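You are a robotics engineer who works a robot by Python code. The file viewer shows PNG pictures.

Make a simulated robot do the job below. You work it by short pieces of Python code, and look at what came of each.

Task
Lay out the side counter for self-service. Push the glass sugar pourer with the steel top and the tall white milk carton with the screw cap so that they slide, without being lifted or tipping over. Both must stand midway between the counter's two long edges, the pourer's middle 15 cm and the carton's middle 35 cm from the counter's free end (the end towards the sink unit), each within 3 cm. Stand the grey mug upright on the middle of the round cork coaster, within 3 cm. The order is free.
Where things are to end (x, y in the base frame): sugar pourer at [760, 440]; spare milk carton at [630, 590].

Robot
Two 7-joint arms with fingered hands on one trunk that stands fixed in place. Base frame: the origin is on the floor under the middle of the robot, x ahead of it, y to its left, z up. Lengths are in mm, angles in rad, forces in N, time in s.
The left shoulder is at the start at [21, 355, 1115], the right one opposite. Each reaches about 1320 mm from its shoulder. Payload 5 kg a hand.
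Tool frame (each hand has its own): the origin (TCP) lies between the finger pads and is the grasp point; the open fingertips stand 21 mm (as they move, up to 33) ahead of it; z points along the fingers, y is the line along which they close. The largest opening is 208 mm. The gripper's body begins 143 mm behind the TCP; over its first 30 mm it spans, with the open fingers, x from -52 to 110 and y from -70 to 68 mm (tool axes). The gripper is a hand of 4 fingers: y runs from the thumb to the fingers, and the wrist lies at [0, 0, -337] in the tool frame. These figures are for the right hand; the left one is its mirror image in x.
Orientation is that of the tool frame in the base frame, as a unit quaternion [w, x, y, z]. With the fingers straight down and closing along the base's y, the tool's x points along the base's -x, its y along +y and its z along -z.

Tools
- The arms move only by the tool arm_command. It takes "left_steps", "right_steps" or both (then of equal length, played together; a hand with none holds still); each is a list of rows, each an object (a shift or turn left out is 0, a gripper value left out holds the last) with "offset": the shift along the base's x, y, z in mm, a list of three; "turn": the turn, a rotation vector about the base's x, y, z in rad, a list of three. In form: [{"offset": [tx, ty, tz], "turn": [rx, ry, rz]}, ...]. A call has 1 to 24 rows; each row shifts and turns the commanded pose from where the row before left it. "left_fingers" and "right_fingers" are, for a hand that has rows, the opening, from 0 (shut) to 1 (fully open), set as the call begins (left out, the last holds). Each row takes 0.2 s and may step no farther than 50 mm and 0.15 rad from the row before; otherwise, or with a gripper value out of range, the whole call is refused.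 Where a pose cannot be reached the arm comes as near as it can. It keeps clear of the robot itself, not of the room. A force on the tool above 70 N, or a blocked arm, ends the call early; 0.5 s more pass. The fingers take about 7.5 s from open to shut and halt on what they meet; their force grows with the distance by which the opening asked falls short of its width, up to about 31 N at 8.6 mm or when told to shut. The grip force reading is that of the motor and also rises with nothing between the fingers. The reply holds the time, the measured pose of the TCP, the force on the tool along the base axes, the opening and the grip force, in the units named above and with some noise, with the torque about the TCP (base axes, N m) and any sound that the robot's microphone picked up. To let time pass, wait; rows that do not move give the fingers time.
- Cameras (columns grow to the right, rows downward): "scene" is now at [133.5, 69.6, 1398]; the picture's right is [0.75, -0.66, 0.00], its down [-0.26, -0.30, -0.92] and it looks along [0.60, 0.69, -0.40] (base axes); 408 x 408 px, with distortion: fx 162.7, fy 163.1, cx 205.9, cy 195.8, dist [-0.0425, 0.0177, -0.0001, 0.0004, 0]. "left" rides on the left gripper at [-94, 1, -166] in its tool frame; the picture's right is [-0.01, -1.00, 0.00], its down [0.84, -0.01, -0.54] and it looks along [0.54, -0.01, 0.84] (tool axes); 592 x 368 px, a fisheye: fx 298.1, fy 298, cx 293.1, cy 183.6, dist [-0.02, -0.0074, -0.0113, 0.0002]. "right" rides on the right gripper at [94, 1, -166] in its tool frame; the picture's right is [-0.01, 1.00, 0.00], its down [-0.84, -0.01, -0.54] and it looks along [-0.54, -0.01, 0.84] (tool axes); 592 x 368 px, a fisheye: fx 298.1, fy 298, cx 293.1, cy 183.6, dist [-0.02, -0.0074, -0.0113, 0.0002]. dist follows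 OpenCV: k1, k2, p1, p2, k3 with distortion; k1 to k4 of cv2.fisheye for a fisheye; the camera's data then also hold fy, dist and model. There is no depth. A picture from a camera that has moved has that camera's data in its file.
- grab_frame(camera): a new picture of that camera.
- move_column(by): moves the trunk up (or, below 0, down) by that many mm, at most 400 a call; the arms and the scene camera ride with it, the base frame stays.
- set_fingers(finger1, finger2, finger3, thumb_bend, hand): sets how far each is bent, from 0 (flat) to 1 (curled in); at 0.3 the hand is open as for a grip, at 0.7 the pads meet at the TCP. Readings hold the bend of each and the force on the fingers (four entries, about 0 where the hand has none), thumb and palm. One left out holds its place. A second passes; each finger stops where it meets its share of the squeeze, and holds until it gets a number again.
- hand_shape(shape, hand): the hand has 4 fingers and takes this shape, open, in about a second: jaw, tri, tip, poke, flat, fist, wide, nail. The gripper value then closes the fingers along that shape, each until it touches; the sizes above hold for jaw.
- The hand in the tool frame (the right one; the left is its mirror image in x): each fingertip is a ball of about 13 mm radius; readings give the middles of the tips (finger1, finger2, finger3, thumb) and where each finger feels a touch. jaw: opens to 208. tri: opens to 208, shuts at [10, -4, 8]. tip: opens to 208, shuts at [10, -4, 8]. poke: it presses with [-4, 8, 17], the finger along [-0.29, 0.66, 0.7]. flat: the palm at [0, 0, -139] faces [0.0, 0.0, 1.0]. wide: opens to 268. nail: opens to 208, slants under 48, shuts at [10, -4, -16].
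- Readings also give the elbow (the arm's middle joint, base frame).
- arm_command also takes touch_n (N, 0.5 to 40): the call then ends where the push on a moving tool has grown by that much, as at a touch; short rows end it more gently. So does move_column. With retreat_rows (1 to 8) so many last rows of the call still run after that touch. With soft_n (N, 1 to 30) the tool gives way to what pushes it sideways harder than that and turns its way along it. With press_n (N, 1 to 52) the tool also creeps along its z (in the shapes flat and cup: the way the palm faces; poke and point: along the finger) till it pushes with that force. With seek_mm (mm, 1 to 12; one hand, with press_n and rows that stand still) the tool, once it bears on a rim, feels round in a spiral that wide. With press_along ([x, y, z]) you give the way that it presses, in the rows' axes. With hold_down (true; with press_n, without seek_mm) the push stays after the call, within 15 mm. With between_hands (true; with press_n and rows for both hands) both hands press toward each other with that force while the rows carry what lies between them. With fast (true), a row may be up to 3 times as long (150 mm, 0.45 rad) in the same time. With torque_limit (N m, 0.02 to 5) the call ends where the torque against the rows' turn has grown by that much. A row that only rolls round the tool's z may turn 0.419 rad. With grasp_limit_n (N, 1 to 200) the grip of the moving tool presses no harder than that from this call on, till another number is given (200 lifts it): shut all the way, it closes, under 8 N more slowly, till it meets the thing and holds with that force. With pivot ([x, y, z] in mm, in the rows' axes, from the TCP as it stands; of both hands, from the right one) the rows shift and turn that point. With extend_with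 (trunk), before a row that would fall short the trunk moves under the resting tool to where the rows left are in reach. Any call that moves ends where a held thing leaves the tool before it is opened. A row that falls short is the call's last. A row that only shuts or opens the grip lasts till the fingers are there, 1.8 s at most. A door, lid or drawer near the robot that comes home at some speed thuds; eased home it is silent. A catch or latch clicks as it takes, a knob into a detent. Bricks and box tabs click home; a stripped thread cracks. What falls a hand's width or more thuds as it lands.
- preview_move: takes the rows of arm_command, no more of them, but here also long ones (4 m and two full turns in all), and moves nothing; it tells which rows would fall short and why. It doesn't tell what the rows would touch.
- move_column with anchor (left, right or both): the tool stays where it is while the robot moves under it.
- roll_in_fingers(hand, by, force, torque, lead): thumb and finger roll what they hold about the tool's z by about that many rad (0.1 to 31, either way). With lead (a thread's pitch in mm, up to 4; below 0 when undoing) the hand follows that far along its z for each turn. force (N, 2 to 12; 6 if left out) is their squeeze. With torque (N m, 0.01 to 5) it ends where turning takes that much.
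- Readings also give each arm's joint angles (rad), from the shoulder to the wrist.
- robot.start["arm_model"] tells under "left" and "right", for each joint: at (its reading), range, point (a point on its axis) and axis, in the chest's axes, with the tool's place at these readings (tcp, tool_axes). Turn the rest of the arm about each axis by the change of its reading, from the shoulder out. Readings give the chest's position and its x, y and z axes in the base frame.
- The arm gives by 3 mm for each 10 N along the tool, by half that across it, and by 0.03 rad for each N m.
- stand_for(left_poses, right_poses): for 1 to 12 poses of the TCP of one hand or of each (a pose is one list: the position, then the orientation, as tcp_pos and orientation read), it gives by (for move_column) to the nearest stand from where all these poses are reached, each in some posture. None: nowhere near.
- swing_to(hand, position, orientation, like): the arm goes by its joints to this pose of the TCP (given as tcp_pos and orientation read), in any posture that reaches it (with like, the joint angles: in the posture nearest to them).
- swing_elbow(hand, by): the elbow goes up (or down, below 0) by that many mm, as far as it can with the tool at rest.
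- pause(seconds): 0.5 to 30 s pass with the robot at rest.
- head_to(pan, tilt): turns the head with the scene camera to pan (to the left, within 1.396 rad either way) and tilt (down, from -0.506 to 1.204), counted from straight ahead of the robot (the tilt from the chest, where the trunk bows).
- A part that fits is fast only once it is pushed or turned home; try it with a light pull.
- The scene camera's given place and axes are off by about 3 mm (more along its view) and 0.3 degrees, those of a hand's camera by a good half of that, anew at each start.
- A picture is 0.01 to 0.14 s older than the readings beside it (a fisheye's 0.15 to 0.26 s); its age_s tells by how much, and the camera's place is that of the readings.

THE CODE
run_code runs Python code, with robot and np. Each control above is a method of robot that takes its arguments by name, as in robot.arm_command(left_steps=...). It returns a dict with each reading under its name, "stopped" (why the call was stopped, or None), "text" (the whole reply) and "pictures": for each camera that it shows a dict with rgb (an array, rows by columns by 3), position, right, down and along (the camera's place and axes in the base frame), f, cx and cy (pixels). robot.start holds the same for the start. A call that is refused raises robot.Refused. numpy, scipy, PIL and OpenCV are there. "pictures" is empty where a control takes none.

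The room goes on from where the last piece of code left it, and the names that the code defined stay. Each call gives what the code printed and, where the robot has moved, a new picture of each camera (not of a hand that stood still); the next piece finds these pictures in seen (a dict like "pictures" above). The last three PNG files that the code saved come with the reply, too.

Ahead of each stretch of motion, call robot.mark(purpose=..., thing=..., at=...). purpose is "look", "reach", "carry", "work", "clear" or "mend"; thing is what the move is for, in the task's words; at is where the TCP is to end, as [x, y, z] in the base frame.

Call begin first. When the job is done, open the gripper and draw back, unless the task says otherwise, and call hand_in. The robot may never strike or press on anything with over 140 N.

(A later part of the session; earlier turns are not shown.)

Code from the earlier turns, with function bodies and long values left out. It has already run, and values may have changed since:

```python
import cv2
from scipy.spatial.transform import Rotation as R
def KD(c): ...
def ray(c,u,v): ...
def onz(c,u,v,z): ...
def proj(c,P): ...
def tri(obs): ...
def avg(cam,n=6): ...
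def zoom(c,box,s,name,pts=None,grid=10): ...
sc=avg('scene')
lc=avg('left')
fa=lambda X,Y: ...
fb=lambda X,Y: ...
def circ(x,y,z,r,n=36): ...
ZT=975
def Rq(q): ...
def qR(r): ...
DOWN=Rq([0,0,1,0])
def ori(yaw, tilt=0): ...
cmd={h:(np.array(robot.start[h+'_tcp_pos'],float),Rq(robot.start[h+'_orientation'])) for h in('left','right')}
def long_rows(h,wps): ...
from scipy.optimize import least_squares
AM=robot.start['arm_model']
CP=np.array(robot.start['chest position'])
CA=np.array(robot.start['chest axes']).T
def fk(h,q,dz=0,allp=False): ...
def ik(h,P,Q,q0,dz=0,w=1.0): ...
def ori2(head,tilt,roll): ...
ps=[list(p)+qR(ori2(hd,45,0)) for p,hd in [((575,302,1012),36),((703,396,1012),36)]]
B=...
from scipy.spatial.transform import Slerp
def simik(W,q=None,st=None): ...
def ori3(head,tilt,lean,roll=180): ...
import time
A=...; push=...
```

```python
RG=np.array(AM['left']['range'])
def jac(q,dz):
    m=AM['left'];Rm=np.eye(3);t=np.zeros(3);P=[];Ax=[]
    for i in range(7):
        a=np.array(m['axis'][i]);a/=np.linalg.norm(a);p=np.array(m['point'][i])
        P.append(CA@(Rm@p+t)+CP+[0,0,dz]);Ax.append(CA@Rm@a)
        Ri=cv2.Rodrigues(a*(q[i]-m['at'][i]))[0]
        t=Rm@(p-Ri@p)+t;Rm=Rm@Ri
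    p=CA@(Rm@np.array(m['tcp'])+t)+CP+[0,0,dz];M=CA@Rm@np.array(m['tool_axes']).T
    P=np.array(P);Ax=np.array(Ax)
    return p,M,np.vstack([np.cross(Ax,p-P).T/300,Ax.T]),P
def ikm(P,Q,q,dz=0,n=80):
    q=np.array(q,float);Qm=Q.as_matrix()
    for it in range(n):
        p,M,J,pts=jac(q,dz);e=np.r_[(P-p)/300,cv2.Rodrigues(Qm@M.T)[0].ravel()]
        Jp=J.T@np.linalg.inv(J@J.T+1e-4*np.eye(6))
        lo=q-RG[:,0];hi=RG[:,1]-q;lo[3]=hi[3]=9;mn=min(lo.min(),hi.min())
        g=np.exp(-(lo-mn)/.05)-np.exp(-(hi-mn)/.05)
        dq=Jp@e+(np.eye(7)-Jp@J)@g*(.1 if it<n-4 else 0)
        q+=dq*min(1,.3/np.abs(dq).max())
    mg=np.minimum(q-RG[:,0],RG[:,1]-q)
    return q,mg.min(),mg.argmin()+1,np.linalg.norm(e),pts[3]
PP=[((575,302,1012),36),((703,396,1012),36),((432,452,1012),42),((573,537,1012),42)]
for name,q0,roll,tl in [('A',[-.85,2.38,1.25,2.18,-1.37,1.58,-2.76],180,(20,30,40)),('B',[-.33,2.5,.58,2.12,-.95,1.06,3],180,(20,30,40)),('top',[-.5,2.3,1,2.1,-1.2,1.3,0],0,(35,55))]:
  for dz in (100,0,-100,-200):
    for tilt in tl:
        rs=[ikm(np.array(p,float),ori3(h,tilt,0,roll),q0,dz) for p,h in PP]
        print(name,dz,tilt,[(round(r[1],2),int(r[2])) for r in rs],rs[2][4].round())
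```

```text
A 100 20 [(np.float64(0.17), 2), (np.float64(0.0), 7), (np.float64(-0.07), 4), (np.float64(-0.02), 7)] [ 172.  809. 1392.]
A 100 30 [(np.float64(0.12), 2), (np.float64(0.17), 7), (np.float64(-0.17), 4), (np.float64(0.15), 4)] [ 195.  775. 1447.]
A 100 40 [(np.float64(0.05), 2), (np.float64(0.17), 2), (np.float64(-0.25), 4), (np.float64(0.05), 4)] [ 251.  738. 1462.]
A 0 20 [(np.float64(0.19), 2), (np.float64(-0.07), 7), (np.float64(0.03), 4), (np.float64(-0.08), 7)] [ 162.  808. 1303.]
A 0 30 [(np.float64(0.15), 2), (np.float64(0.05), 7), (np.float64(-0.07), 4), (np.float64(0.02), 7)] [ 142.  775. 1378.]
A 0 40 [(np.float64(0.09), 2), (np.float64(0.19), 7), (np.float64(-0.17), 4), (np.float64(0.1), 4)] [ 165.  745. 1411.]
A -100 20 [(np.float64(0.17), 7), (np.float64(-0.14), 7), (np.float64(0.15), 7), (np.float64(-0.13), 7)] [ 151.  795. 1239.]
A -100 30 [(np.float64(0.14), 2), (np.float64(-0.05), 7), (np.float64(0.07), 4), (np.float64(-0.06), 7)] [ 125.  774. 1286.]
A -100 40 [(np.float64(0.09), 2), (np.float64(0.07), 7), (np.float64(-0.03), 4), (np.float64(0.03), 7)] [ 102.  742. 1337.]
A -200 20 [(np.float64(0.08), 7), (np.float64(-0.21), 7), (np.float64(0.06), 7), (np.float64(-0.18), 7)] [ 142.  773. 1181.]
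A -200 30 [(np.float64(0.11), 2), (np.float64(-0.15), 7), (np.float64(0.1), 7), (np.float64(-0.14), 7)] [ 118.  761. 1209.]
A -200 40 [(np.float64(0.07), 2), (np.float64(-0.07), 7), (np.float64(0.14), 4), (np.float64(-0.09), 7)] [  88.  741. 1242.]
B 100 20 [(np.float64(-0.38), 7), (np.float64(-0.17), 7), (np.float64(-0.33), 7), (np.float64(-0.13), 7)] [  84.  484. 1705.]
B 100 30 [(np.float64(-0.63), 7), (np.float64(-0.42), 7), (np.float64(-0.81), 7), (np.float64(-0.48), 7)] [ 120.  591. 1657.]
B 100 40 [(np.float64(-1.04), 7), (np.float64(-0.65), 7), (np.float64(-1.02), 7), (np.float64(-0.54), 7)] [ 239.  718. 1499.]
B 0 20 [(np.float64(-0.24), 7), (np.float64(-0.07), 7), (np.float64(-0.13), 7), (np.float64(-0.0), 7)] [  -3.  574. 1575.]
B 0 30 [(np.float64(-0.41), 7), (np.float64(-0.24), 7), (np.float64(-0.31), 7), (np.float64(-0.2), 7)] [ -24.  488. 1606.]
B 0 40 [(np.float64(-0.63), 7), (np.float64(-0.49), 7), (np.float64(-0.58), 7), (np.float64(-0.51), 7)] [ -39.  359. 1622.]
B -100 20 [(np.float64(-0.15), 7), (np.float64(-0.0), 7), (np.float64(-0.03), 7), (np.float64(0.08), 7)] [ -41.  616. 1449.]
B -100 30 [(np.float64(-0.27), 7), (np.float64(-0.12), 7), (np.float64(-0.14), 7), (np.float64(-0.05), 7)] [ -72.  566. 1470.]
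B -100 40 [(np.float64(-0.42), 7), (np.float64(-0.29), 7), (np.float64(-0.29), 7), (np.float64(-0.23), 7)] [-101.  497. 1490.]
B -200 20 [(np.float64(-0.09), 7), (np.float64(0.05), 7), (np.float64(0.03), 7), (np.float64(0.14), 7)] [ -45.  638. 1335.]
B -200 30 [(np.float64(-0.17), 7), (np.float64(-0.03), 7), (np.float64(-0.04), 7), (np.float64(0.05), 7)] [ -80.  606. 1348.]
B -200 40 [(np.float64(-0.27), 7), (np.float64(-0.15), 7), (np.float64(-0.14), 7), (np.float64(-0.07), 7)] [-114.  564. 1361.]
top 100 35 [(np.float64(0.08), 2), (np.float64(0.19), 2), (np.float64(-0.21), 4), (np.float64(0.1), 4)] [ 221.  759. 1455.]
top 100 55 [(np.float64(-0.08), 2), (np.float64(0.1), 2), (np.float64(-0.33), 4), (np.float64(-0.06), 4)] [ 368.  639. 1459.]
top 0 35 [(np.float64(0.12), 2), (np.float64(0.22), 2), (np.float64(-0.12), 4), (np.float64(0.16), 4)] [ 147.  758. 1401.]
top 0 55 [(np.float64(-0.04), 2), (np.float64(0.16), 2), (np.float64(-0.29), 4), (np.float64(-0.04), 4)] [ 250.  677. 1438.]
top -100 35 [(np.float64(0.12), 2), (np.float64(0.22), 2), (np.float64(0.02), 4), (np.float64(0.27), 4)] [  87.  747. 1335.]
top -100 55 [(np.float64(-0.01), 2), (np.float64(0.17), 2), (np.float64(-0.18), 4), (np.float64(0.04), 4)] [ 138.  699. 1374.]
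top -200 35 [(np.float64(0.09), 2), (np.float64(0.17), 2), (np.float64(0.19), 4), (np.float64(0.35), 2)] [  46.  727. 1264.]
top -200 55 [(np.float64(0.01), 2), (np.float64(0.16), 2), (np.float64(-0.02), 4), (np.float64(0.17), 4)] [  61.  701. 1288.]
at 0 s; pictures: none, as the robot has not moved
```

```python
from scipy.interpolate import PchipInterpolator
def rows_for(h,wps,vmax=42,wmax=.13,n=None,ease=True,smooth=True):
    p0,r0=cmd[h];Ps=[p0]+[np.array(w[0],float) for w in wps];Rs=[r0]
    for w in wps: Rs.append(Rs[-1] if w[1] is None else w[1])
    T=np.cumsum([0]+[max(np.linalg.norm(Ps[i+1]-Ps[i])/vmax,(Rs[i+1]*Rs[i].inv()).magnitude()/wmax,1e-3) for i in range(len(wps))])
    n=n or int(np.ceil(T[-1]+(1.8 if ease else 0)))
    w=np.ones(n)
    if ease:
        for i in range(n): w[i]=min(1,[.35,.75,1][min(i,2)],[.35,.75,1][min(n-1-i,2)])
    s=np.minimum(np.cumsum(w)/w.sum()*T[-1],T[-1])
    P=PchipInterpolator(T,np.array(Ps))(s) if smooth and len(Ps)>2 else np.stack([np.interp(s,T,np.array(Ps)[:,k]) for k in range(3)],1)
    Q=Slerp(T,R.concatenate(Rs))(s)
    return long_rows(h,[(P[i],Q[i]) for i in range(n)]),(Ps[-1],Rs[-1])
def show(r,h='left'):
    print('stopped',r['stopped'],'t',r.get('t'),{k:r.get(h+'_'+k) for k in('tcp_pos','orientation','wrist_force','ft_torque','opening','gripper_force','finger forces','joint angles','elbow')})
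    for l in r['text'].split('\n'):
        if not l.startswith(('left_','right_','t:','chest','trunk','head')) or 'touch' in l: print('  ',l)
def go(wps,h='left',vmax=42,wmax=.13,n=None,ease=True,smooth=True,hold=0,**kw):
    global last
    rows,end=rows_for(h,wps,vmax,wmax,n,ease,smooth)
    rows+= [dict(offset=[0,0,0])]*hold
    pv=robot.preview_move(**{h+'_steps':rows})['text']
    if 'every row is in reach' not in pv: raise RuntimeError(pv)
    r=robot.arm_command(**{h+'_steps':rows},**kw);last=r
    cmd[h]=end if not r['stopped'] else (np.array(r[h+'_tcp_pos'],float),Rq(r[h+'_orientation']))
    show(r,h);return r
robot.mark(purpose='reach',thing='grey mug',at=[473,862,1035])
r=go([((473,862,1150),ori(-23))],left_fingers=.62)
l1=avg('left',3);s1=avg('scene',3)
zoom(l1,(0,0,592,368),2.5,'a.png',np.vstack([circ(473,862,ZT+95,40)]),grid=50)
```

```text
stopped None t 2.9 {'tcp_pos': [473.8, 864.4, 1149.7], 'orientation': [-0.002, 0.198, 0.98, 0.0], 'wrist_force': [0.2, 0.2, -0.3], 'ft_torque': [0.04, 0.0, 0.0], 'opening': 128.9, 'gripper_force': 0.0, 'finger forces': [0.0, 0.1, 0.0, 0.1, 0.1, 0.0], 'joint angles': [0.147, 2.138, -0.033, 1.477, -1.019, 1.737, -2.07], 'elbow': [19.7, 785.9, 1387.1]}
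   left joints allow a turn about the tool's z of: [1.047, -5.411]
at 3 s; pictures: scene, left, a.png
```

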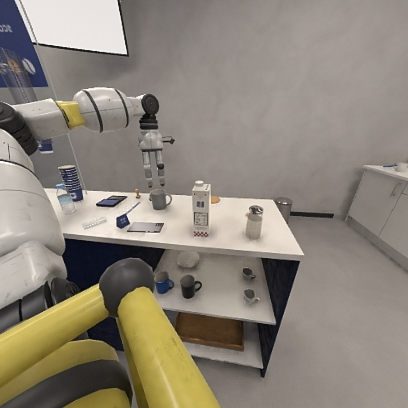

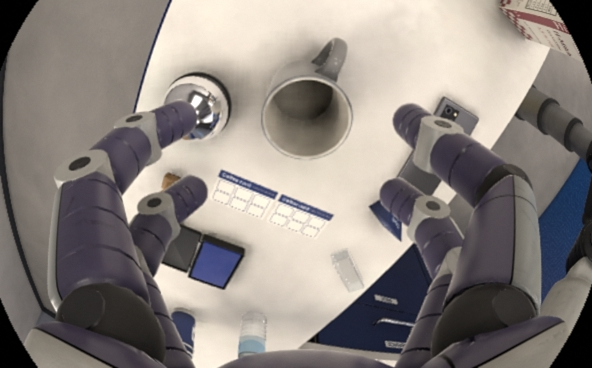

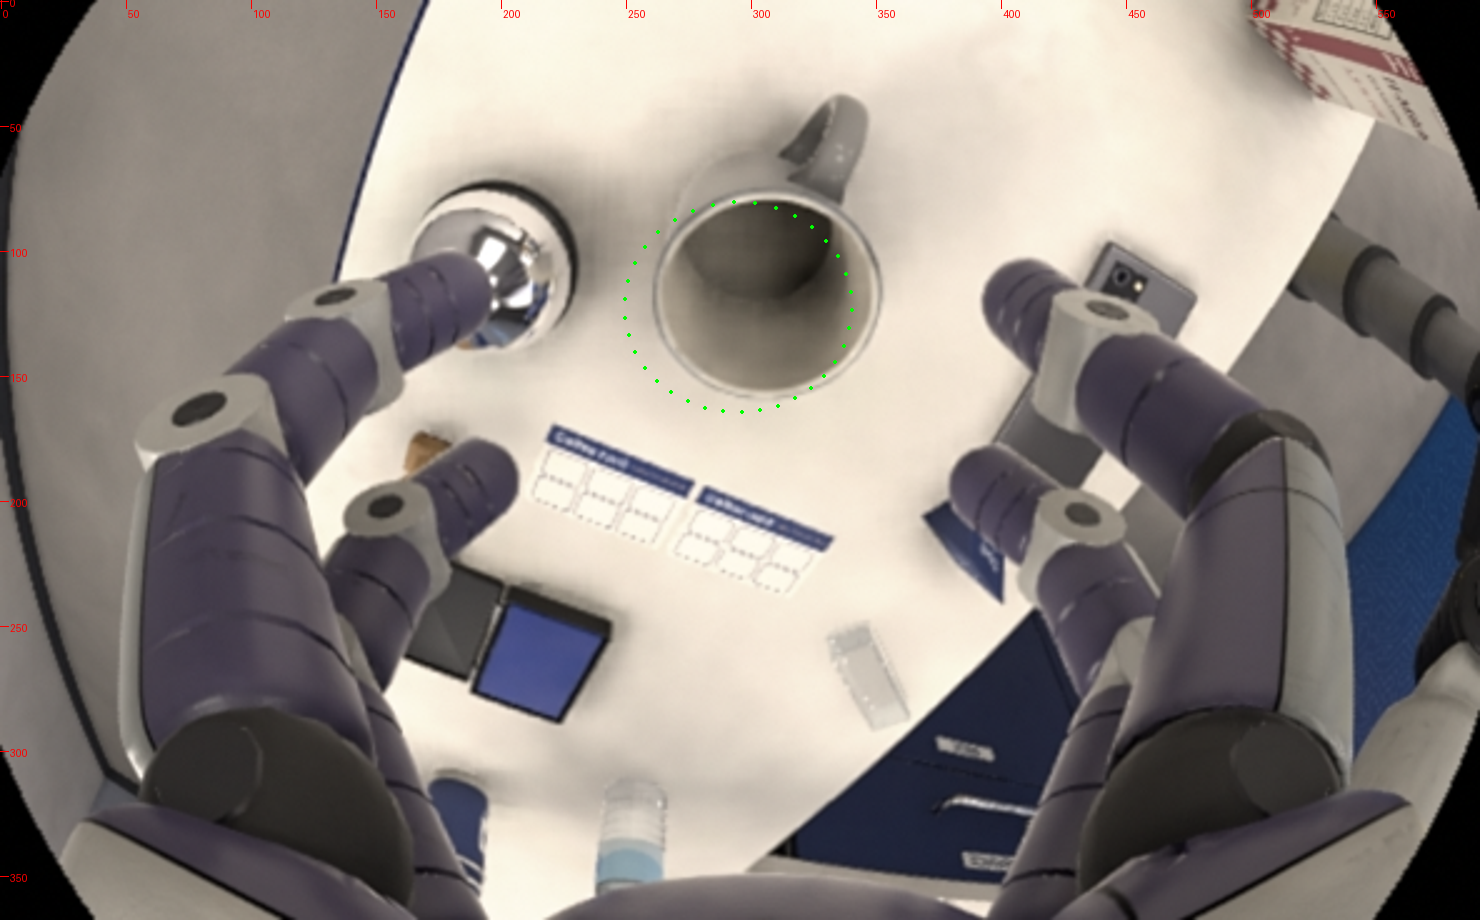

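```python
def fitc(c,pix,z):
    P=np.array([onz(c,u,v,z)[:2] for u,v in pix])
    s=least_squares(lambda x:np.linalg.norm(P-x[:2],axis=1)-x[2],[*P.mean(0),40]);return s.x,np.abs(s.fun).max()
f25=lambda X,Y:(X/2.5-.5,Y/2.5-.5)
rim=[f25(*p) for p in[(654,295),(882,293),(768,189),(768,400),(686,222),(850,368),(850,220),(688,368)]]
print(tri([(l1,*f25(768,296)),(sc,90+945/14-.5,175+233/14-.5)]))
for z in(1064,1070,1076): print(z,fitc(l1,rim,z))
print('handle',tri([(l1,*f25(845,97)),(sc,90+1146/14-.5,175+330/14-.5)]))
print('bell',fitc(l1,[f25(*p) for p in[(495,180),(578,265),(552,205),(440,200),(555,325)]],ZT+5))
print('phone',tri([(l1,*f25(1108,242)),(lc,*f25(933,48)),(sc,30+671/5-.5,140+414/5-.5)]),tri([(l1,*f25(1197,297)),(lc,*f25(932,156))]))
print('card',tri([(l1,*f25(553,425)),(sc,90+703/14-.5,175+380/14-.5)]))
print('far edge',onz(l1,*f25(430,0),ZT),onz(l1,*f25(340,275),ZT))
```

```text
(array([ 472.6,  851.5, 1070.7]), [2.9, 2.9])
1064 (array([471.4 , 850.67,  40.71]), np.float64(0.4596402876678809))
1070 (array([473.57, 850.1 ,  39.73]), np.float64(0.4486133313850331))
1076 (array([475.74, 849.54,  38.75]), np.float64(0.4375863750894027))
handle (array([ 525.1,  798.6, 1032.9]), [1.6, 1.6])
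bell (array([510.09, 973.75,  42.66]), np.float64(0.36540503118784784))
phone (array([412.2, 684.9, 980.5]), [1.5, 1.7, 1.3]) (array([364.9, 632.6, 977. ]), [0.8, 0.8])
card (array([415.2, 992.7, 974.8]), [2.4, 2.4])
far edge [643.1  944.04 975.  ] [ 544.46 1057.23  975.  ]
at 3 s; pictures: none, as the robot has not moved
```

```python
robot.mark(purpose='reach',thing='grey mug',at=[473,849,1048])
r=go([((473,851,1110),ori(-33)),((473,849,1048),ori(-35))],vmax=25,left_fingers=.5)
if not r['stopped']:
    r=robot.arm_command(left_steps=[dict(offset=[0,0,0])]*2,left_fingers=.15,grasp_limit_n=18);show(r);print(r['left_fingertips'])
```

```text
stopped None t 4.5 {'tcp_pos': [473.3, 851.1, 1048.5], 'orientation': [0.0, 0.299, 0.954, -0.001], 'wrist_force': [0.0, 0.2, -0.3], 'ft_torque': [0.02, -0.03, 0.02], 'opening': 102.8, 'gripper_force': 0.0, 'finger forces': [0.0, 0.1, 0.0, 0.1, 0.0, 0.0], 'joint angles': [0.243, 2.016, -0.143, 1.637, -1.129, 1.651, -2.18], 'elbow': [8.5, 819.3, 1333.6]}
   left joints allow a turn about the tool's z of: [0.873, -5.585]
stopped None t 6.2 {'tcp_pos': [473.9, 850.2, 1047.4], 'orientation': [-0.001, 0.3, 0.954, -0.001], 'wrist_force': [0.0, -1.2, 0.1], 'ft_torque': [-0.02, 0.02, -0.02], 'opening': 52.0, 'gripper_force': 18.0, 'finger forces': [14.1, 14.4, 14.0, 0.0, 13.6, 0.0], 'joint angles': [0.244, 2.014, -0.143, 1.639, -1.129, 1.651, -2.178], 'elbow': [8.1, 818.6, 1329.6]}
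   left_touch: [[-22.6, 30.5, 7.1], [22.8, 31.4, 6.8], [23.6, -30.3, 7.5], [-23.8, -29.0, 7.1]]
   left joints allow a turn about the tool's z of: [0.873, -5.585]
[[-28.6, 37.0, 7.6], [29.3, 39.3, 8.1], [28.5, -38.4, 8.6], [-29.7, -37.4, 7.7]]
at 6 s; pictures: scene, left
```

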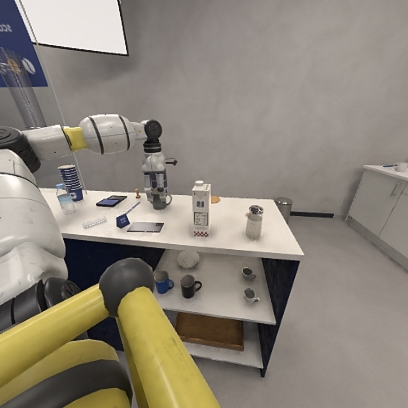

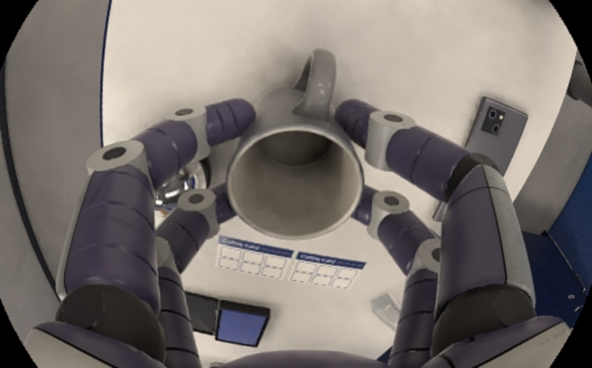

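```python
robot.mark(purpose='carry',thing='grey mug',at=[765,735,1052])
r=go([((485,842,1085),None),((620,790,1105),None),((745,744,1092),ori(-30))],vmax=36)
l2=avg('left',3);s2=avg('scene',3)
zoom(l2,(170,0,420,250),4,'a.png',np.vstack([circ(765,735,ZT+4,48)]),grid=50)
```

```text
stopped None t 9.0 {'tcp_pos': [746.6, 744.4, 1091.6], 'orientation': [-0.002, 0.26, 0.966, 0.001], 'wrist_force': [-0.5, -0.4, -2.4], 'ft_torque': [0.04, -0.03, -0.02], 'opening': 51.6, 'gripper_force': 18.1, 'finger forces': [19.3, 19.9, 20.3, 0.0, 21.3, 0.0], 'joint angles': [-0.634, 2.407, 0.408, 1.068, -0.822, 1.567, -2.161], 'elbow': [280.9, 685.8, 1406.5]}
   left_touch: [[-23.9, 30.7, 6.6], [23.7, 31.0, 6.7], [24.5, -31.2, 8.1], [-24.7, -29.5, 8.2]]
   left joints allow a turn about the tool's z of: [0.873, -5.236]
at 9 s; pictures: scene, left, a.png
```

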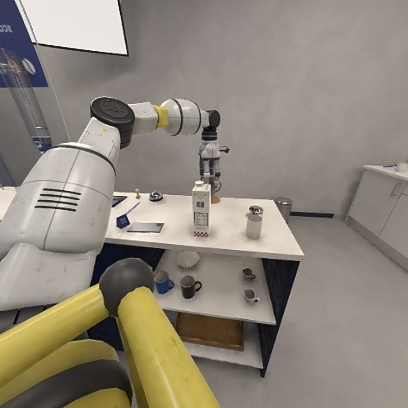

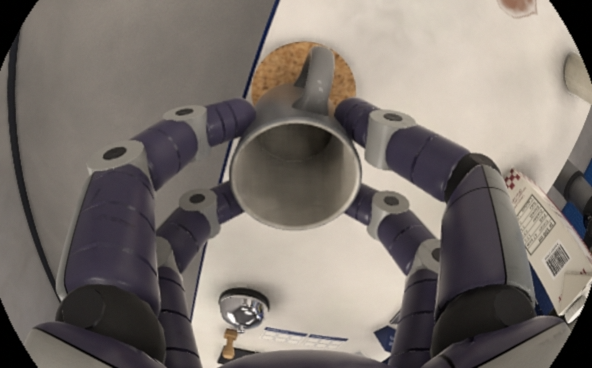

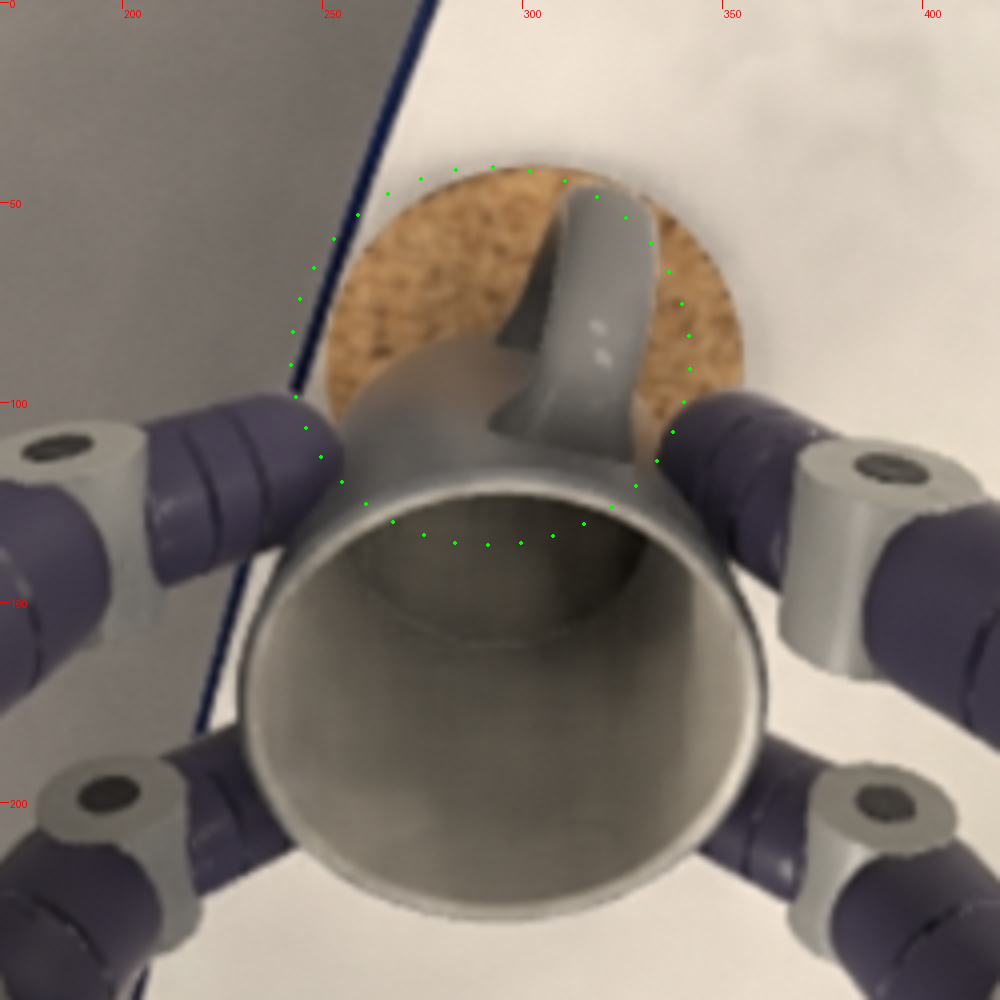

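```python
f4=lambda X,Y:(170+X/4-.5,Y/4-.5)
co=fitc(l2,[f4(*p) for p in[(326,365),(345,280),(410,205),(535,166),(665,203),(725,280),(744,365)]],ZT+4);print(co)
rim=[f4(*p) for p in[(238,700),(768,695),(503,474),(503,923),(310,545),(695,545),(312,855),(692,855)]]
for z in(1108,1112,1116): print(z,fitc(l2,rim,z))
print('base',fitc(l2,[f4(*p) for p in[(348,410),(400,357),(480,332),(637,400)]],1017))
```

```text
(array([758.1 , 726.18,  50.47]), np.float64(0.6793144144001957))
1108 (array([745.88, 743.22,  39.52]), np.float64(0.2796613073766707))
1112 (array([748.09, 742.02,  38.46]), np.float64(0.27219371580819285))
1116 (array([750.3 , 740.82,  37.41]), np.float64(0.26472612416556274))
base (array([747.01, 743.68,  37.02]), np.float64(0.1692744047128798))
at 9 s; pictures: none, as the robot has not moved
```

```python
robot.mark(purpose='carry',thing='grey mug',at=[757,726,1056])
r=go([((755,729,1072),None),((757,726,1064),None),((757,726,1049),None)],vmax=5,ease=False,touch_n=2.5)
```

```text
stopped stopped in row 10 (left hand): the force on the tool changed by as much as was asked; the commanded pose now lies on the row's line, as far along as the tool got t 11.6 {'tcp_pos': [757.4, 726.7, 1062.8], 'orientation': [0.0, 0.259, 0.966, 0.0], 'wrist_force': [0.3, 1.4, -2.4], 'ft_torque': [-0.02, 0.04, -0.01], 'opening': 51.6, 'gripper_force': 17.9, 'finger forces': [19.7, 20.2, 20.5, 0.0, 21.6, 0.0], 'joint angles': [-0.677, 2.381, 0.476, 1.11, -0.871, 1.539, -2.107], 'elbow': [285.0, 692.2, 1388.7]}
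   left_touch: [[-23.8, 29.7, 6.3], [23.5, 30.5, 7.2], [24.2, -31.3, 8.3], [-25.3, -29.6, 8.6]]
   left joints allow a turn about the tool's z of: [0.873, -5.236]
   stopped in row 10 (left hand): the force on the tool changed by as much as was asked; the commanded pose now lies on the row's line, as far along as the tool got
at 12 s; pictures: scene, left
```

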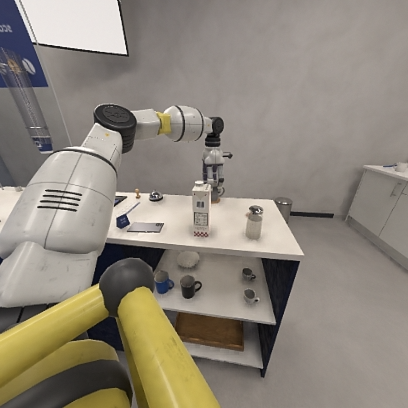

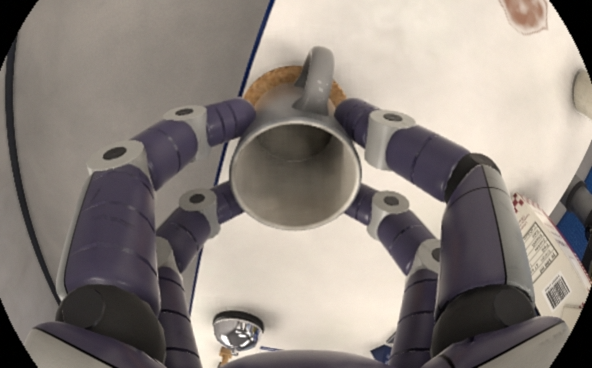

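```python
r=go([((757.4,726.2,1054),None)],n=4,ease=False,touch_n=4,hold=0)
```

```text
stopped stopped in row 3 (left hand): the force on the tool changed by as much as was asked; the commanded pose now lies on the row's line, as far along as the tool got t 12.6 {'tcp_pos': [758.8, 725.7, 1062.3], 'orientation': [-0.001, 0.26, 0.966, 0.001], 'wrist_force': [0.0, 0.4, -1.0], 'ft_torque': [0.02, -0.03, -0.01], 'opening': 51.5, 'gripper_force': 18.3, 'finger forces': [19.7, 19.8, 20.5, 0.0, 21.6, 0.0], 'joint angles': [-0.679, 2.384, 0.476, 1.108, -0.871, 1.539, -2.107], 'elbow': [288.0, 693.9, 1390.2]}
   left_touch: [[-24.5, 30.2, 7.6], [23.9, 31.0, 8.3], [23.8, -31.6, 7.6], [-25.0, -27.9, 7.7]]
   left joints allow a turn about the tool's z of: [0.873, -5.236]
   stopped in row 3 (left hand): the force on the tool changed by as much as was asked; the commanded pose now lies on the row's line, as far along as the tool got
at 13 s; pictures: scene
```

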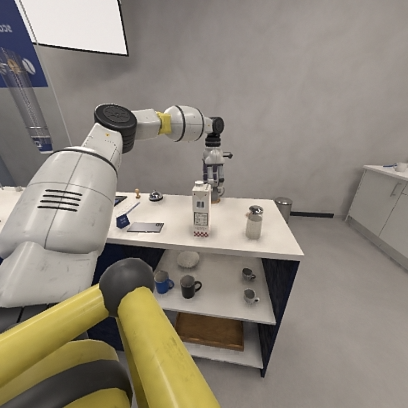

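```python
robot.mark(purpose='clear',thing='grey mug',at=[756,722,1135])
rows,end=rows_for('left',[((756,722,1135),None)],vmax=30)
r=robot.arm_command(left_steps=[dict(offset=[0,0,0])]+rows,left_fingers=.45);cmd['left']=end;show(r)
l3=avg('left',3)
zoom(l3,(0,0,592,368),2.5,'a.png',np.vstack([circ(758,726,ZT+6,50),circ(758,726,ZT+101,40),circ(648,360,ZT,30)]),grid=50)
q0=r['left_joint angles']
for dz in(-100,-130,-160):
    out=[]
    for p,h,t in [((570,300,1010),36,17),((703,396,1010),36,17),((545,300,1015),38,20),((415,435,1015),42,30),((573,537,1015),42,30),((500,470,1100),42,30)]:
        x=ikm(np.array(p,float),ori(h,t),q0,dz);out.append((round(float(x[1]),2),int(x[2])))
    print(dz,out)
```

```text
stopped None t 15.1 {'tcp_pos': [756.2, 723.4, 1135.9], 'orientation': [0.0, 0.26, 0.966, 0.0], 'wrist_force': [0.9, -0.2, -0.3], 'ft_torque': [-0.03, -0.04, -0.02], 'opening': 94.9, 'gripper_force': 0.1, 'finger forces': [0.0, 0.0, 0.0, 0.1, 0.0, 0.0], 'joint angles': [-0.649, 2.433, 0.492, 1.005, -0.841, 1.646, -2.143], 'elbow': [287.9, 674.4, 1413.5]}
   left joints allow a turn about the tool's z of: [0.873, -5.236]
-100 [(0.18, 2), (0.21, 2), (0.17, 2), (0.05, 4), (0.34, 4), (0.32, 2)]
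-130 [(0.16, 2), (0.2, 2), (0.16, 2), (0.1, 4), (0.38, 4), (0.3, 2)]
-160 [(0.15, 2), (0.18, 2), (0.15, 2), (0.15, 4), (0.38, 2), (0.27, 2)]
at 15 s; pictures: scene, left, a.png
```

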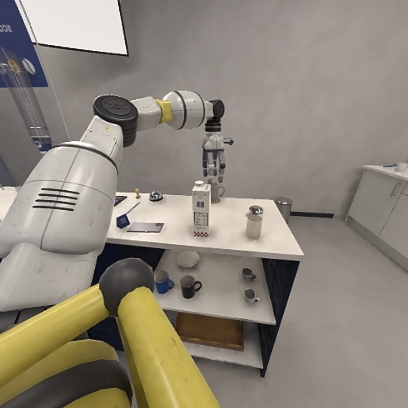

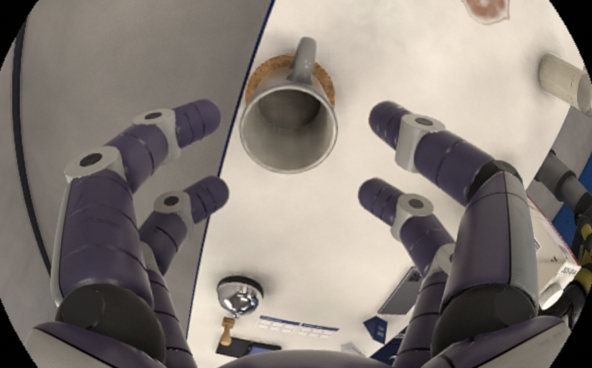

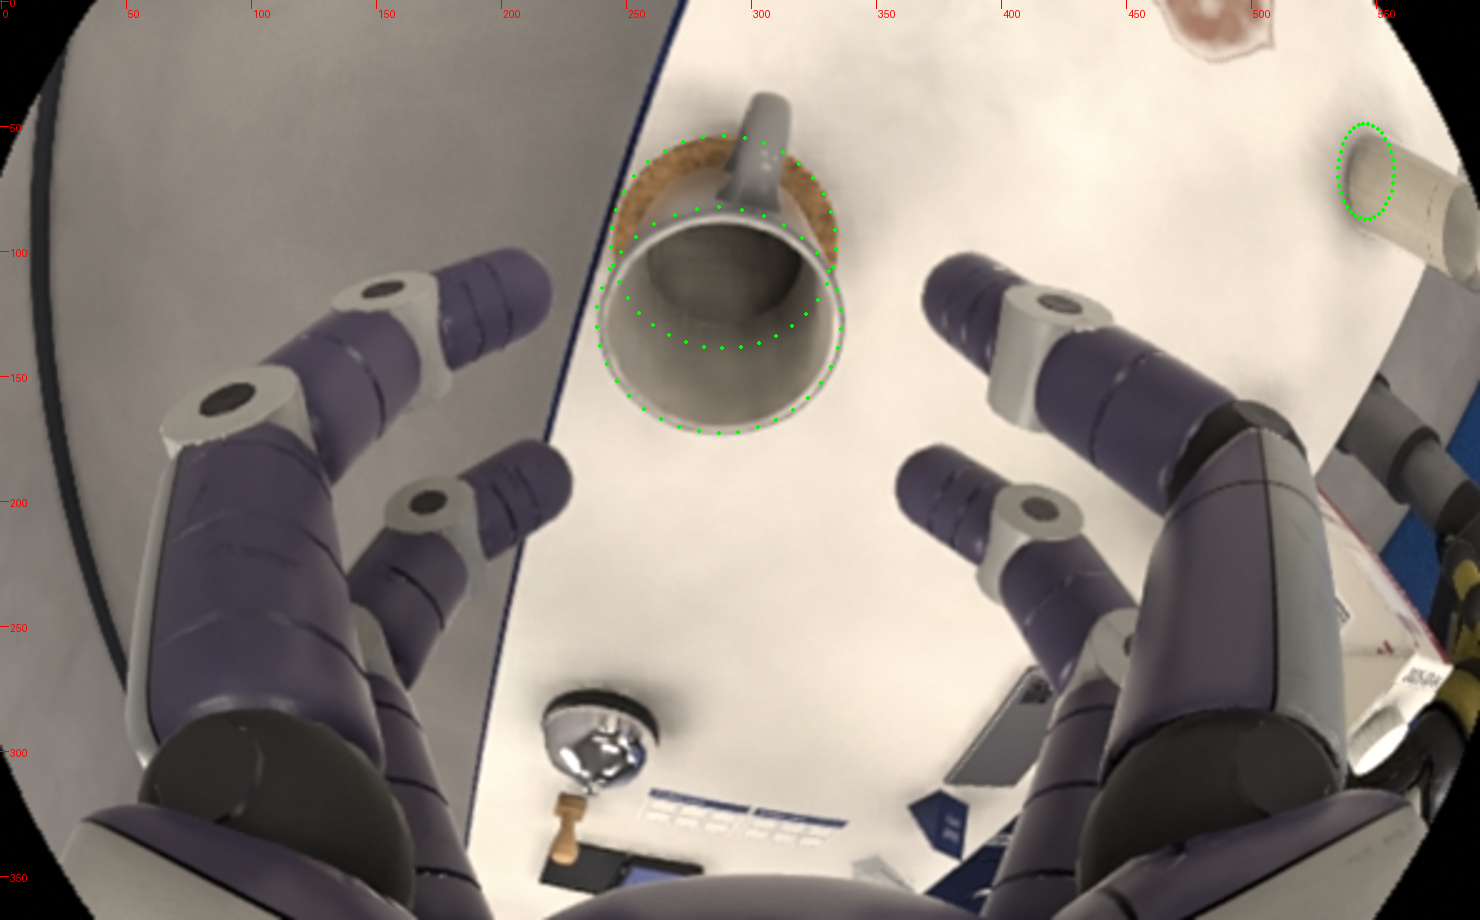

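```python
robot.mark(purpose='reach',thing='glass sugar pourer',at=[570,309,1012])
r=go([((735,560,1172),ori(-5,5)),((665,390,1180),ori(24,13)),((565,305,1155),ori(34.5,17))],vmax=44,left_fingers=.06)
l4=avg('left',3);s4=avg('scene',3)
zoom(l4,(0,0,592,368),2.5,'a.png',np.vstack([circ(645,360,ZT,29),circ(645,360,ZT+122,27)]),grid=50)
print(r['left_fingertips'])
```

```text
stopped None t 18.1 {'tcp_pos': [563.7, 305.9, 1153.2], 'orientation': [0.146, -0.294, 0.944, 0.043], 'wrist_force': [-0.1, -0.3, 0.5], 'ft_torque': [-0.06, 0.03, -0.01], 'opening': 12.3, 'gripper_force': 0.0, 'finger forces': [0.0, 0.1, 0.0, 0.0, 0.0, 0.0], 'joint angles': [-0.476, 2.461, 1.049, 2.005, -1.054, 1.539, 0.117], 'elbow': [232.1, 651.1, 1474.9]}
   left joints allow a turn about the tool's z of: [3.316, -2.967]
[[-29.0, 18.8, 7.9], [29.1, 18.2, 8.3], [29.3, -18.5, 7.8], [-29.9, -18.2, 9.0]]
at 18 s; pictures: scene, left, a.png
```

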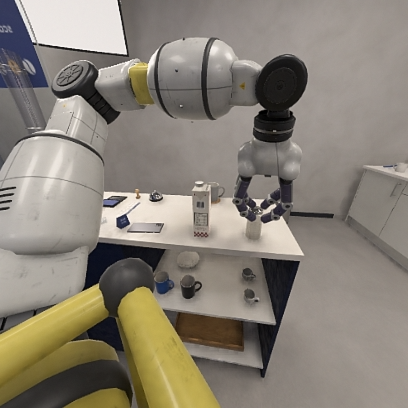

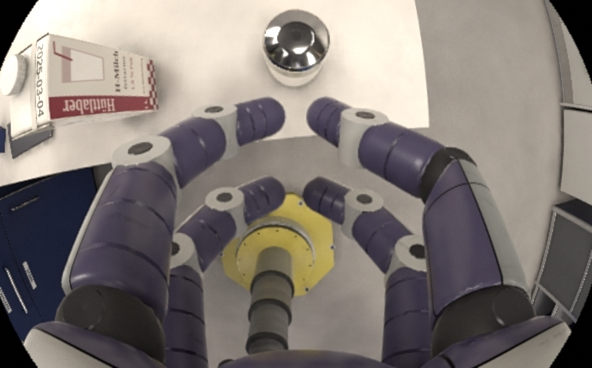

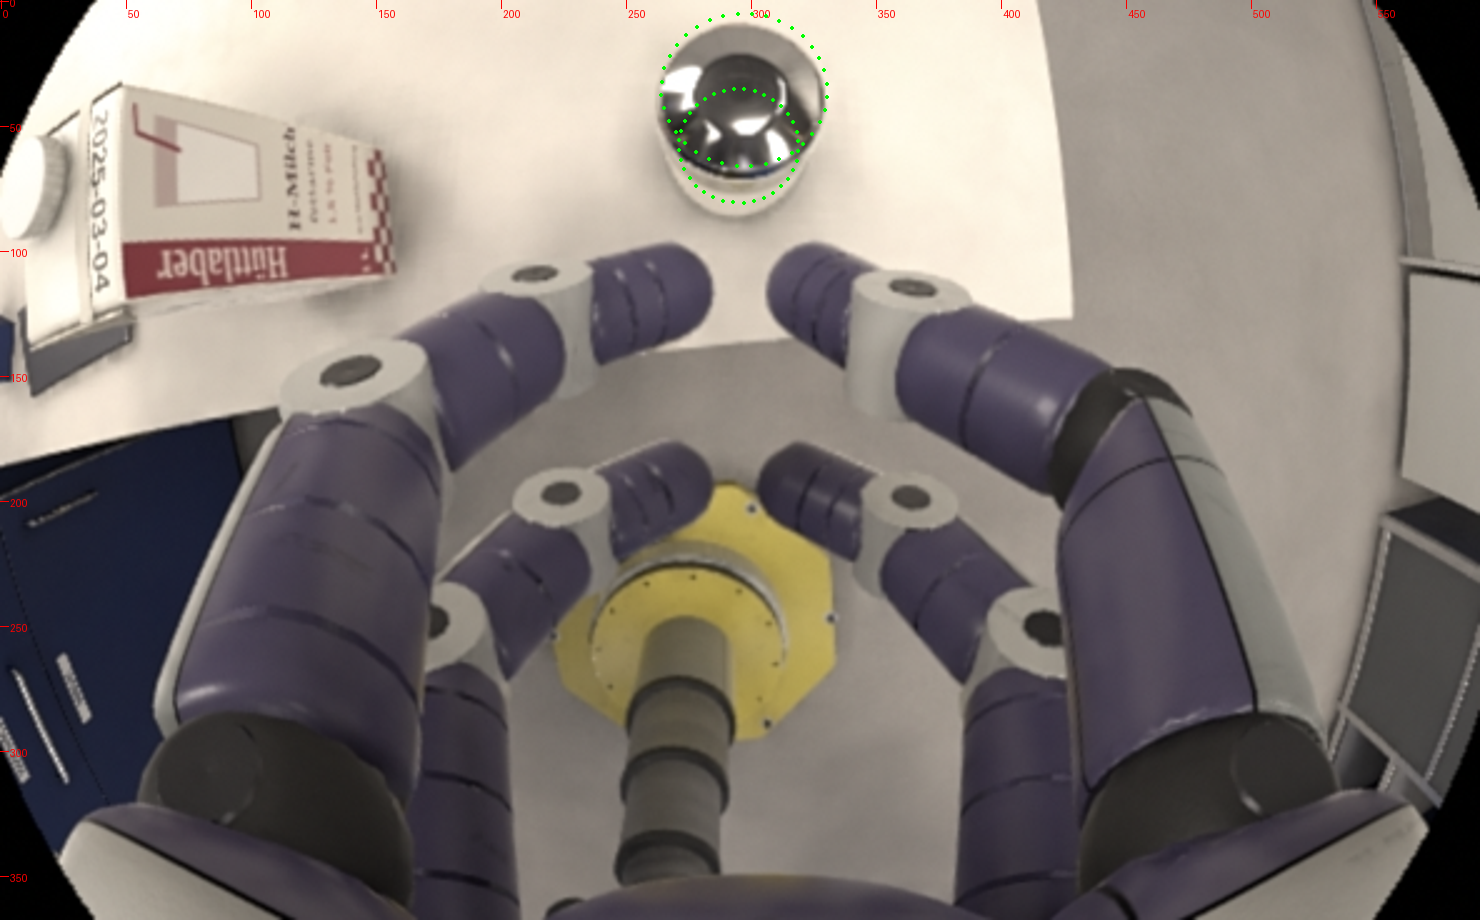

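```python
print('corner',tri([(l4,*f25(1074,318)),(sc,*fa(1353,679)),(lc,*fb(834,827))]))
print('phone',tri([(l4,*f25(132,338)),(l1,*f25(1197,297)),(lc,*f25(932,156))]))
print('end edge',onz(l4,*f25(1037,0),ZT),'near edge',onz(l4,*f25(0,466),ZT),onz(l4,*f25(700,345),ZT),'far',onz(l3,*f25(686,0),ZT),onz(l3,*f25(470,850),ZT))
print('pourer base',fitc(l4,[f25(*p) for p in[(736,217),(690,202),(668,172),(782,202),(803,172)]],ZT+3))
print('pourer cap',fitc(l4,[f25(*p) for p in[(740,23),(826,100),(742,179),(662,103),(800,47),(686,45)]],ZT+118))
print('carton base',onz(l4,*f25(397,272),ZT),onz(l4,*f25(383,150),ZT))
print('carton top',tri([(l4,*f25(122,86)),(sc,*fa(608,115))]),tri([(l4,*f25(125,298)),(sc,*fa(590,168))]),'cap',tri([(l4,*f25(20,187)),(sc,*fa(514,96)),(lc,*fb(749,560))]))
```

```text
corner (array([683.9, 170.8, 977.9]), [2.5, 1.8, 2.3])
phone (array([363.4, 632.4, 978.4]), [3.3, 2.1, 1.6])
end edge [814.42 285.61 975.  ] near edge [152.7  775.18 975.  ] [553.08 318.19 975.  ] far [861.59 685.13 975.  ] [ 378.36 1237.65  975.  ]
pourer base (array([642.48, 360.15,  34.5 ]), np.float64(0.2531115258209269))
pourer cap (array([642.38, 358.39,  27.37]), np.float64(0.5518255903729674))
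carton base [496.54 472.79 975.  ] [546.19 517.99 975.  ]
carton top (array([ 548.7,  514.1, 1183.2]), [1.0, 1.0]) (array([ 498.7,  472.3, 1181.2]), [0.5, 0.5]) cap (array([ 507.5,  536.4, 1196.9]), [1.4, 0.9, 1.1])
at 18 s; pictures: none, as the robot has not moved
```

```python
ZT=976
robot.mark(purpose='reach',thing='glass sugar pourer',at=[577,316,1011])
r=robot.move_column(by=-125);show(r);print(r['chest position'],r['chest axes'])
cmd['left']=(cmd['left'][0]+[0,0,-125],cmd['left'][1])
if not r['stopped'] and np.linalg.norm(np.array(r['left_tcp_pos'])-cmd['left'][0])<6:
    r=go([((577,315,1012),ori(33.6,17))],vmax=12,touch_n=5)
l5=avg('left',3);s5=avg('scene',3)
zoom(l5,(0,0,592,368),2.5,'a.png',np.vstack([circ(642,359,ZT,32),circ(642,359,ZT+118,27)]),grid=50)
zoom(s5,(170,110,310,240),7,'b.png')
```

```text
stopped None t 20.1 {'tcp_pos': [564.6, 307.1, 1031.2], 'orientation': [0.142, -0.293, 0.944, 0.042], 'wrist_force': [-0.1, -0.2, -0.4], 'ft_torque': [-0.01, -0.02, -0.05], 'opening': 12.3, 'gripper_force': 0.0, 'finger forces': [0.0, 0.0, 0.0, 0.0, 0.1, 0.0], 'joint angles': [-0.258, 2.559, 0.822, 2.011, -0.922, 1.389, 0.01], 'elbow': [182.7, 611.9, 1402.7]}
[9.9, 0.2, 990.8] [[0.9993, 0.0, -0.0387], [0.0, 1.0, 0.0], [0.0387, 0.0, 0.9993]]
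stopped None t 21.6 {'tcp_pos': [575.5, 314.6, 1012.7], 'orientation': [0.142, -0.288, 0.946, 0.041], 'wrist_force': [-0.1, 0.7, -0.1], 'ft_torque': [-0.01, 0.01, -0.04], 'opening': 12.3, 'gripper_force': 0.1, 'finger forces': [0.1, 0.0, 0.0, 0.0, 0.0, 0.0], 'joint angles': [-0.37, 2.484, 0.922, 2.021, -1.021, 1.447, 0.058], 'elbow': [219.6, 644.0, 1370.0]}
   left joints allow a turn about the tool's z of: [3.142, -2.967]
at 22 s; pictures: scene, right, left, a.png, b.png
```

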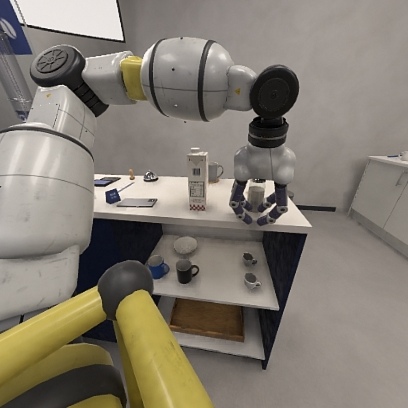

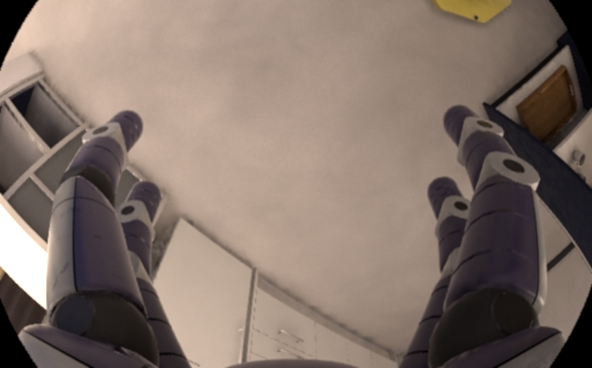

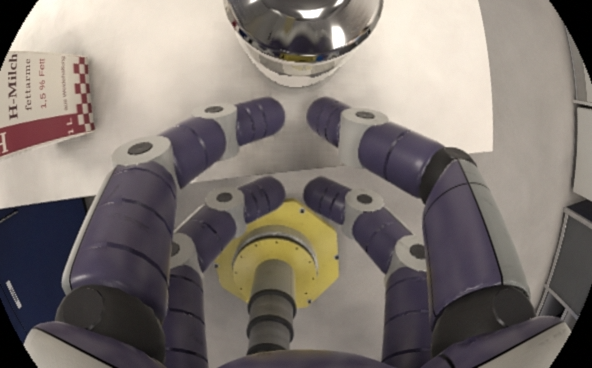

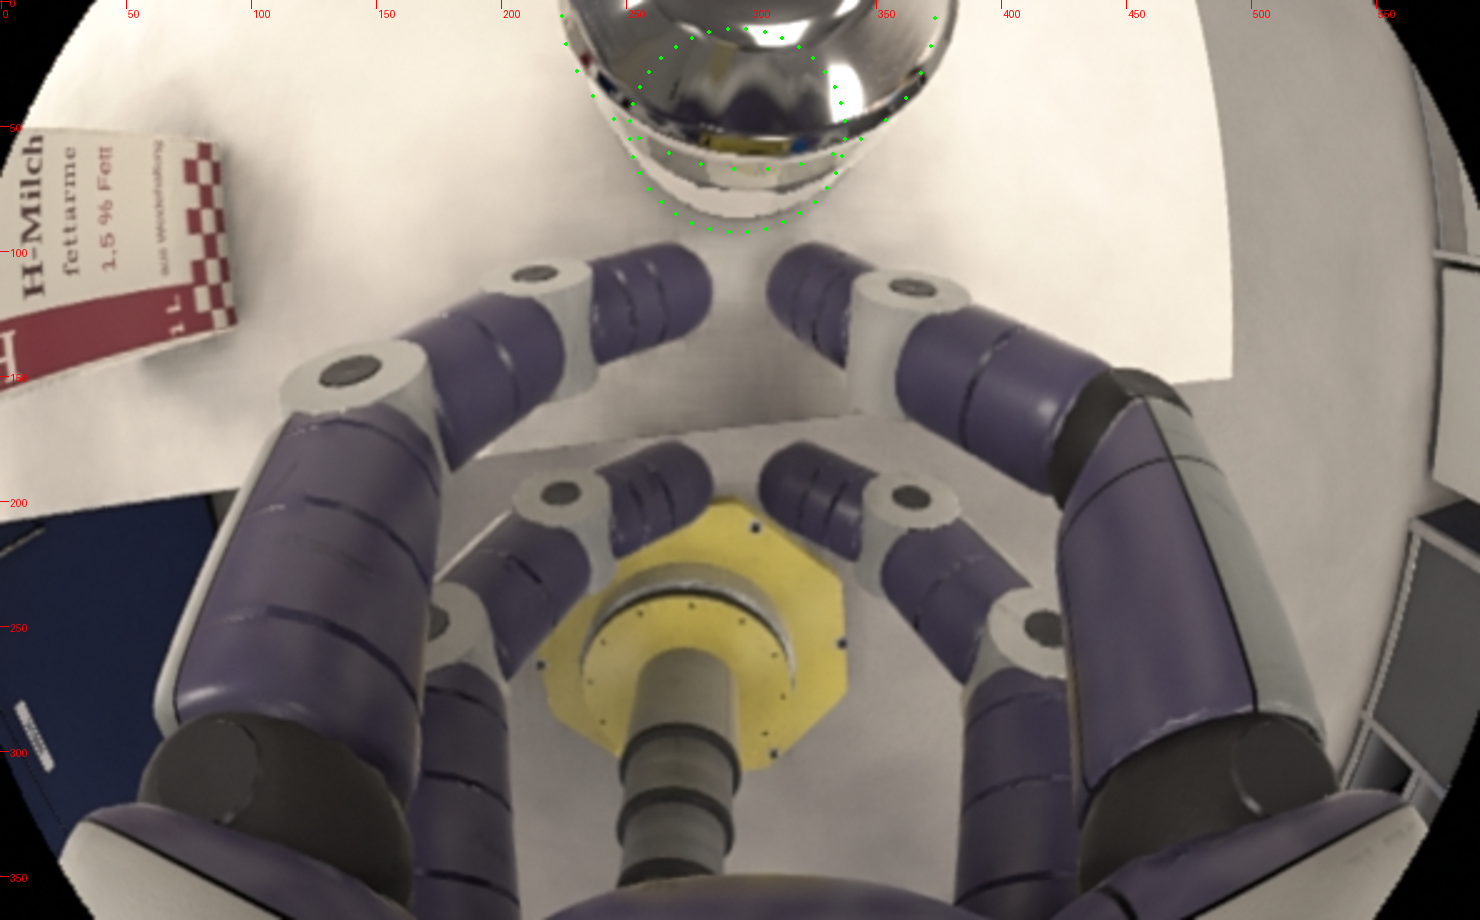

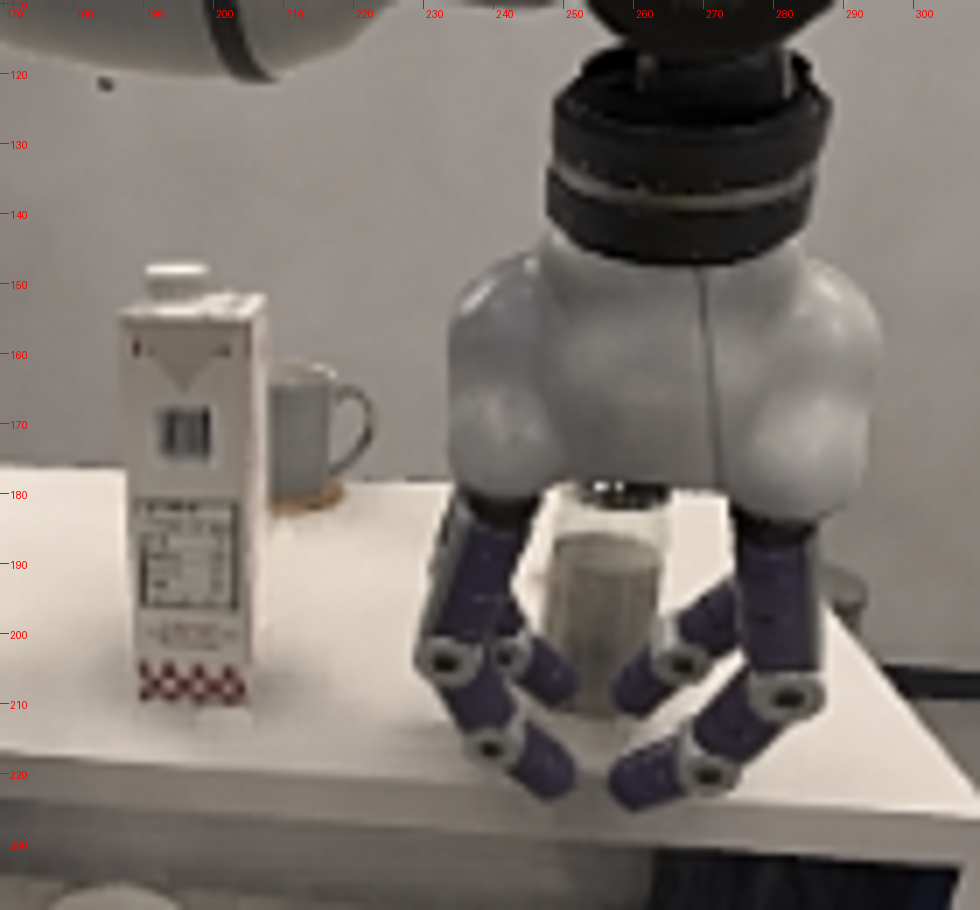

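```python
robot.mark(purpose='work',thing='glass sugar pourer',at=[705,401,1012])
r=go([((628,349,1012),None)],vmax=5,ease=False,touch_n=10)
l6=avg('left',3);s6=avg('scene',3)
def ahead(r,dist,hd): return np.array(r['left_tcp_pos'][:2])+dist*np.array([np.cos(np.radians(hd)),np.sin(np.radians(hd))])
x,y=ahead(r,70,33.6)
pts=np.vstack([circ(x,y,ZT,30),circ(x,y,ZT+118,27)])
zoom(l6,(150,0,450,220),4,'a.png',pts,grid=50)
zoom(s6,(170,110,310,240),7,'b.png',pts)
```

```text
stopped None t 24.7 {'tcp_pos': [626.1, 349.2, 1013.3], 'orientation': [0.14, -0.285, 0.947, 0.04], 'wrist_force': [-2.3, -1.4, 4.9], 'ft_torque': [-0.07, 0.27, -0.01], 'opening': 12.3, 'gripper_force': 0.1, 'finger forces': [0.5, 4.9, 0.0, 0.0, 0.7, 0.1], 'joint angles': [-0.457, 2.442, 0.944, 1.922, -1.094, 1.492, -0.031], 'elbow': [243.6, 658.0, 1338.5]}
   left_touch: [[-38.7, 14.1, 16.0], [37.1, 16.1, 24.5], -, [-41.0, -14.7, 11.8]]
   left joints allow a turn about the tool's z of: [2.967, -3.142]
at 25 s; pictures: scene, left, a.png, b.png
```

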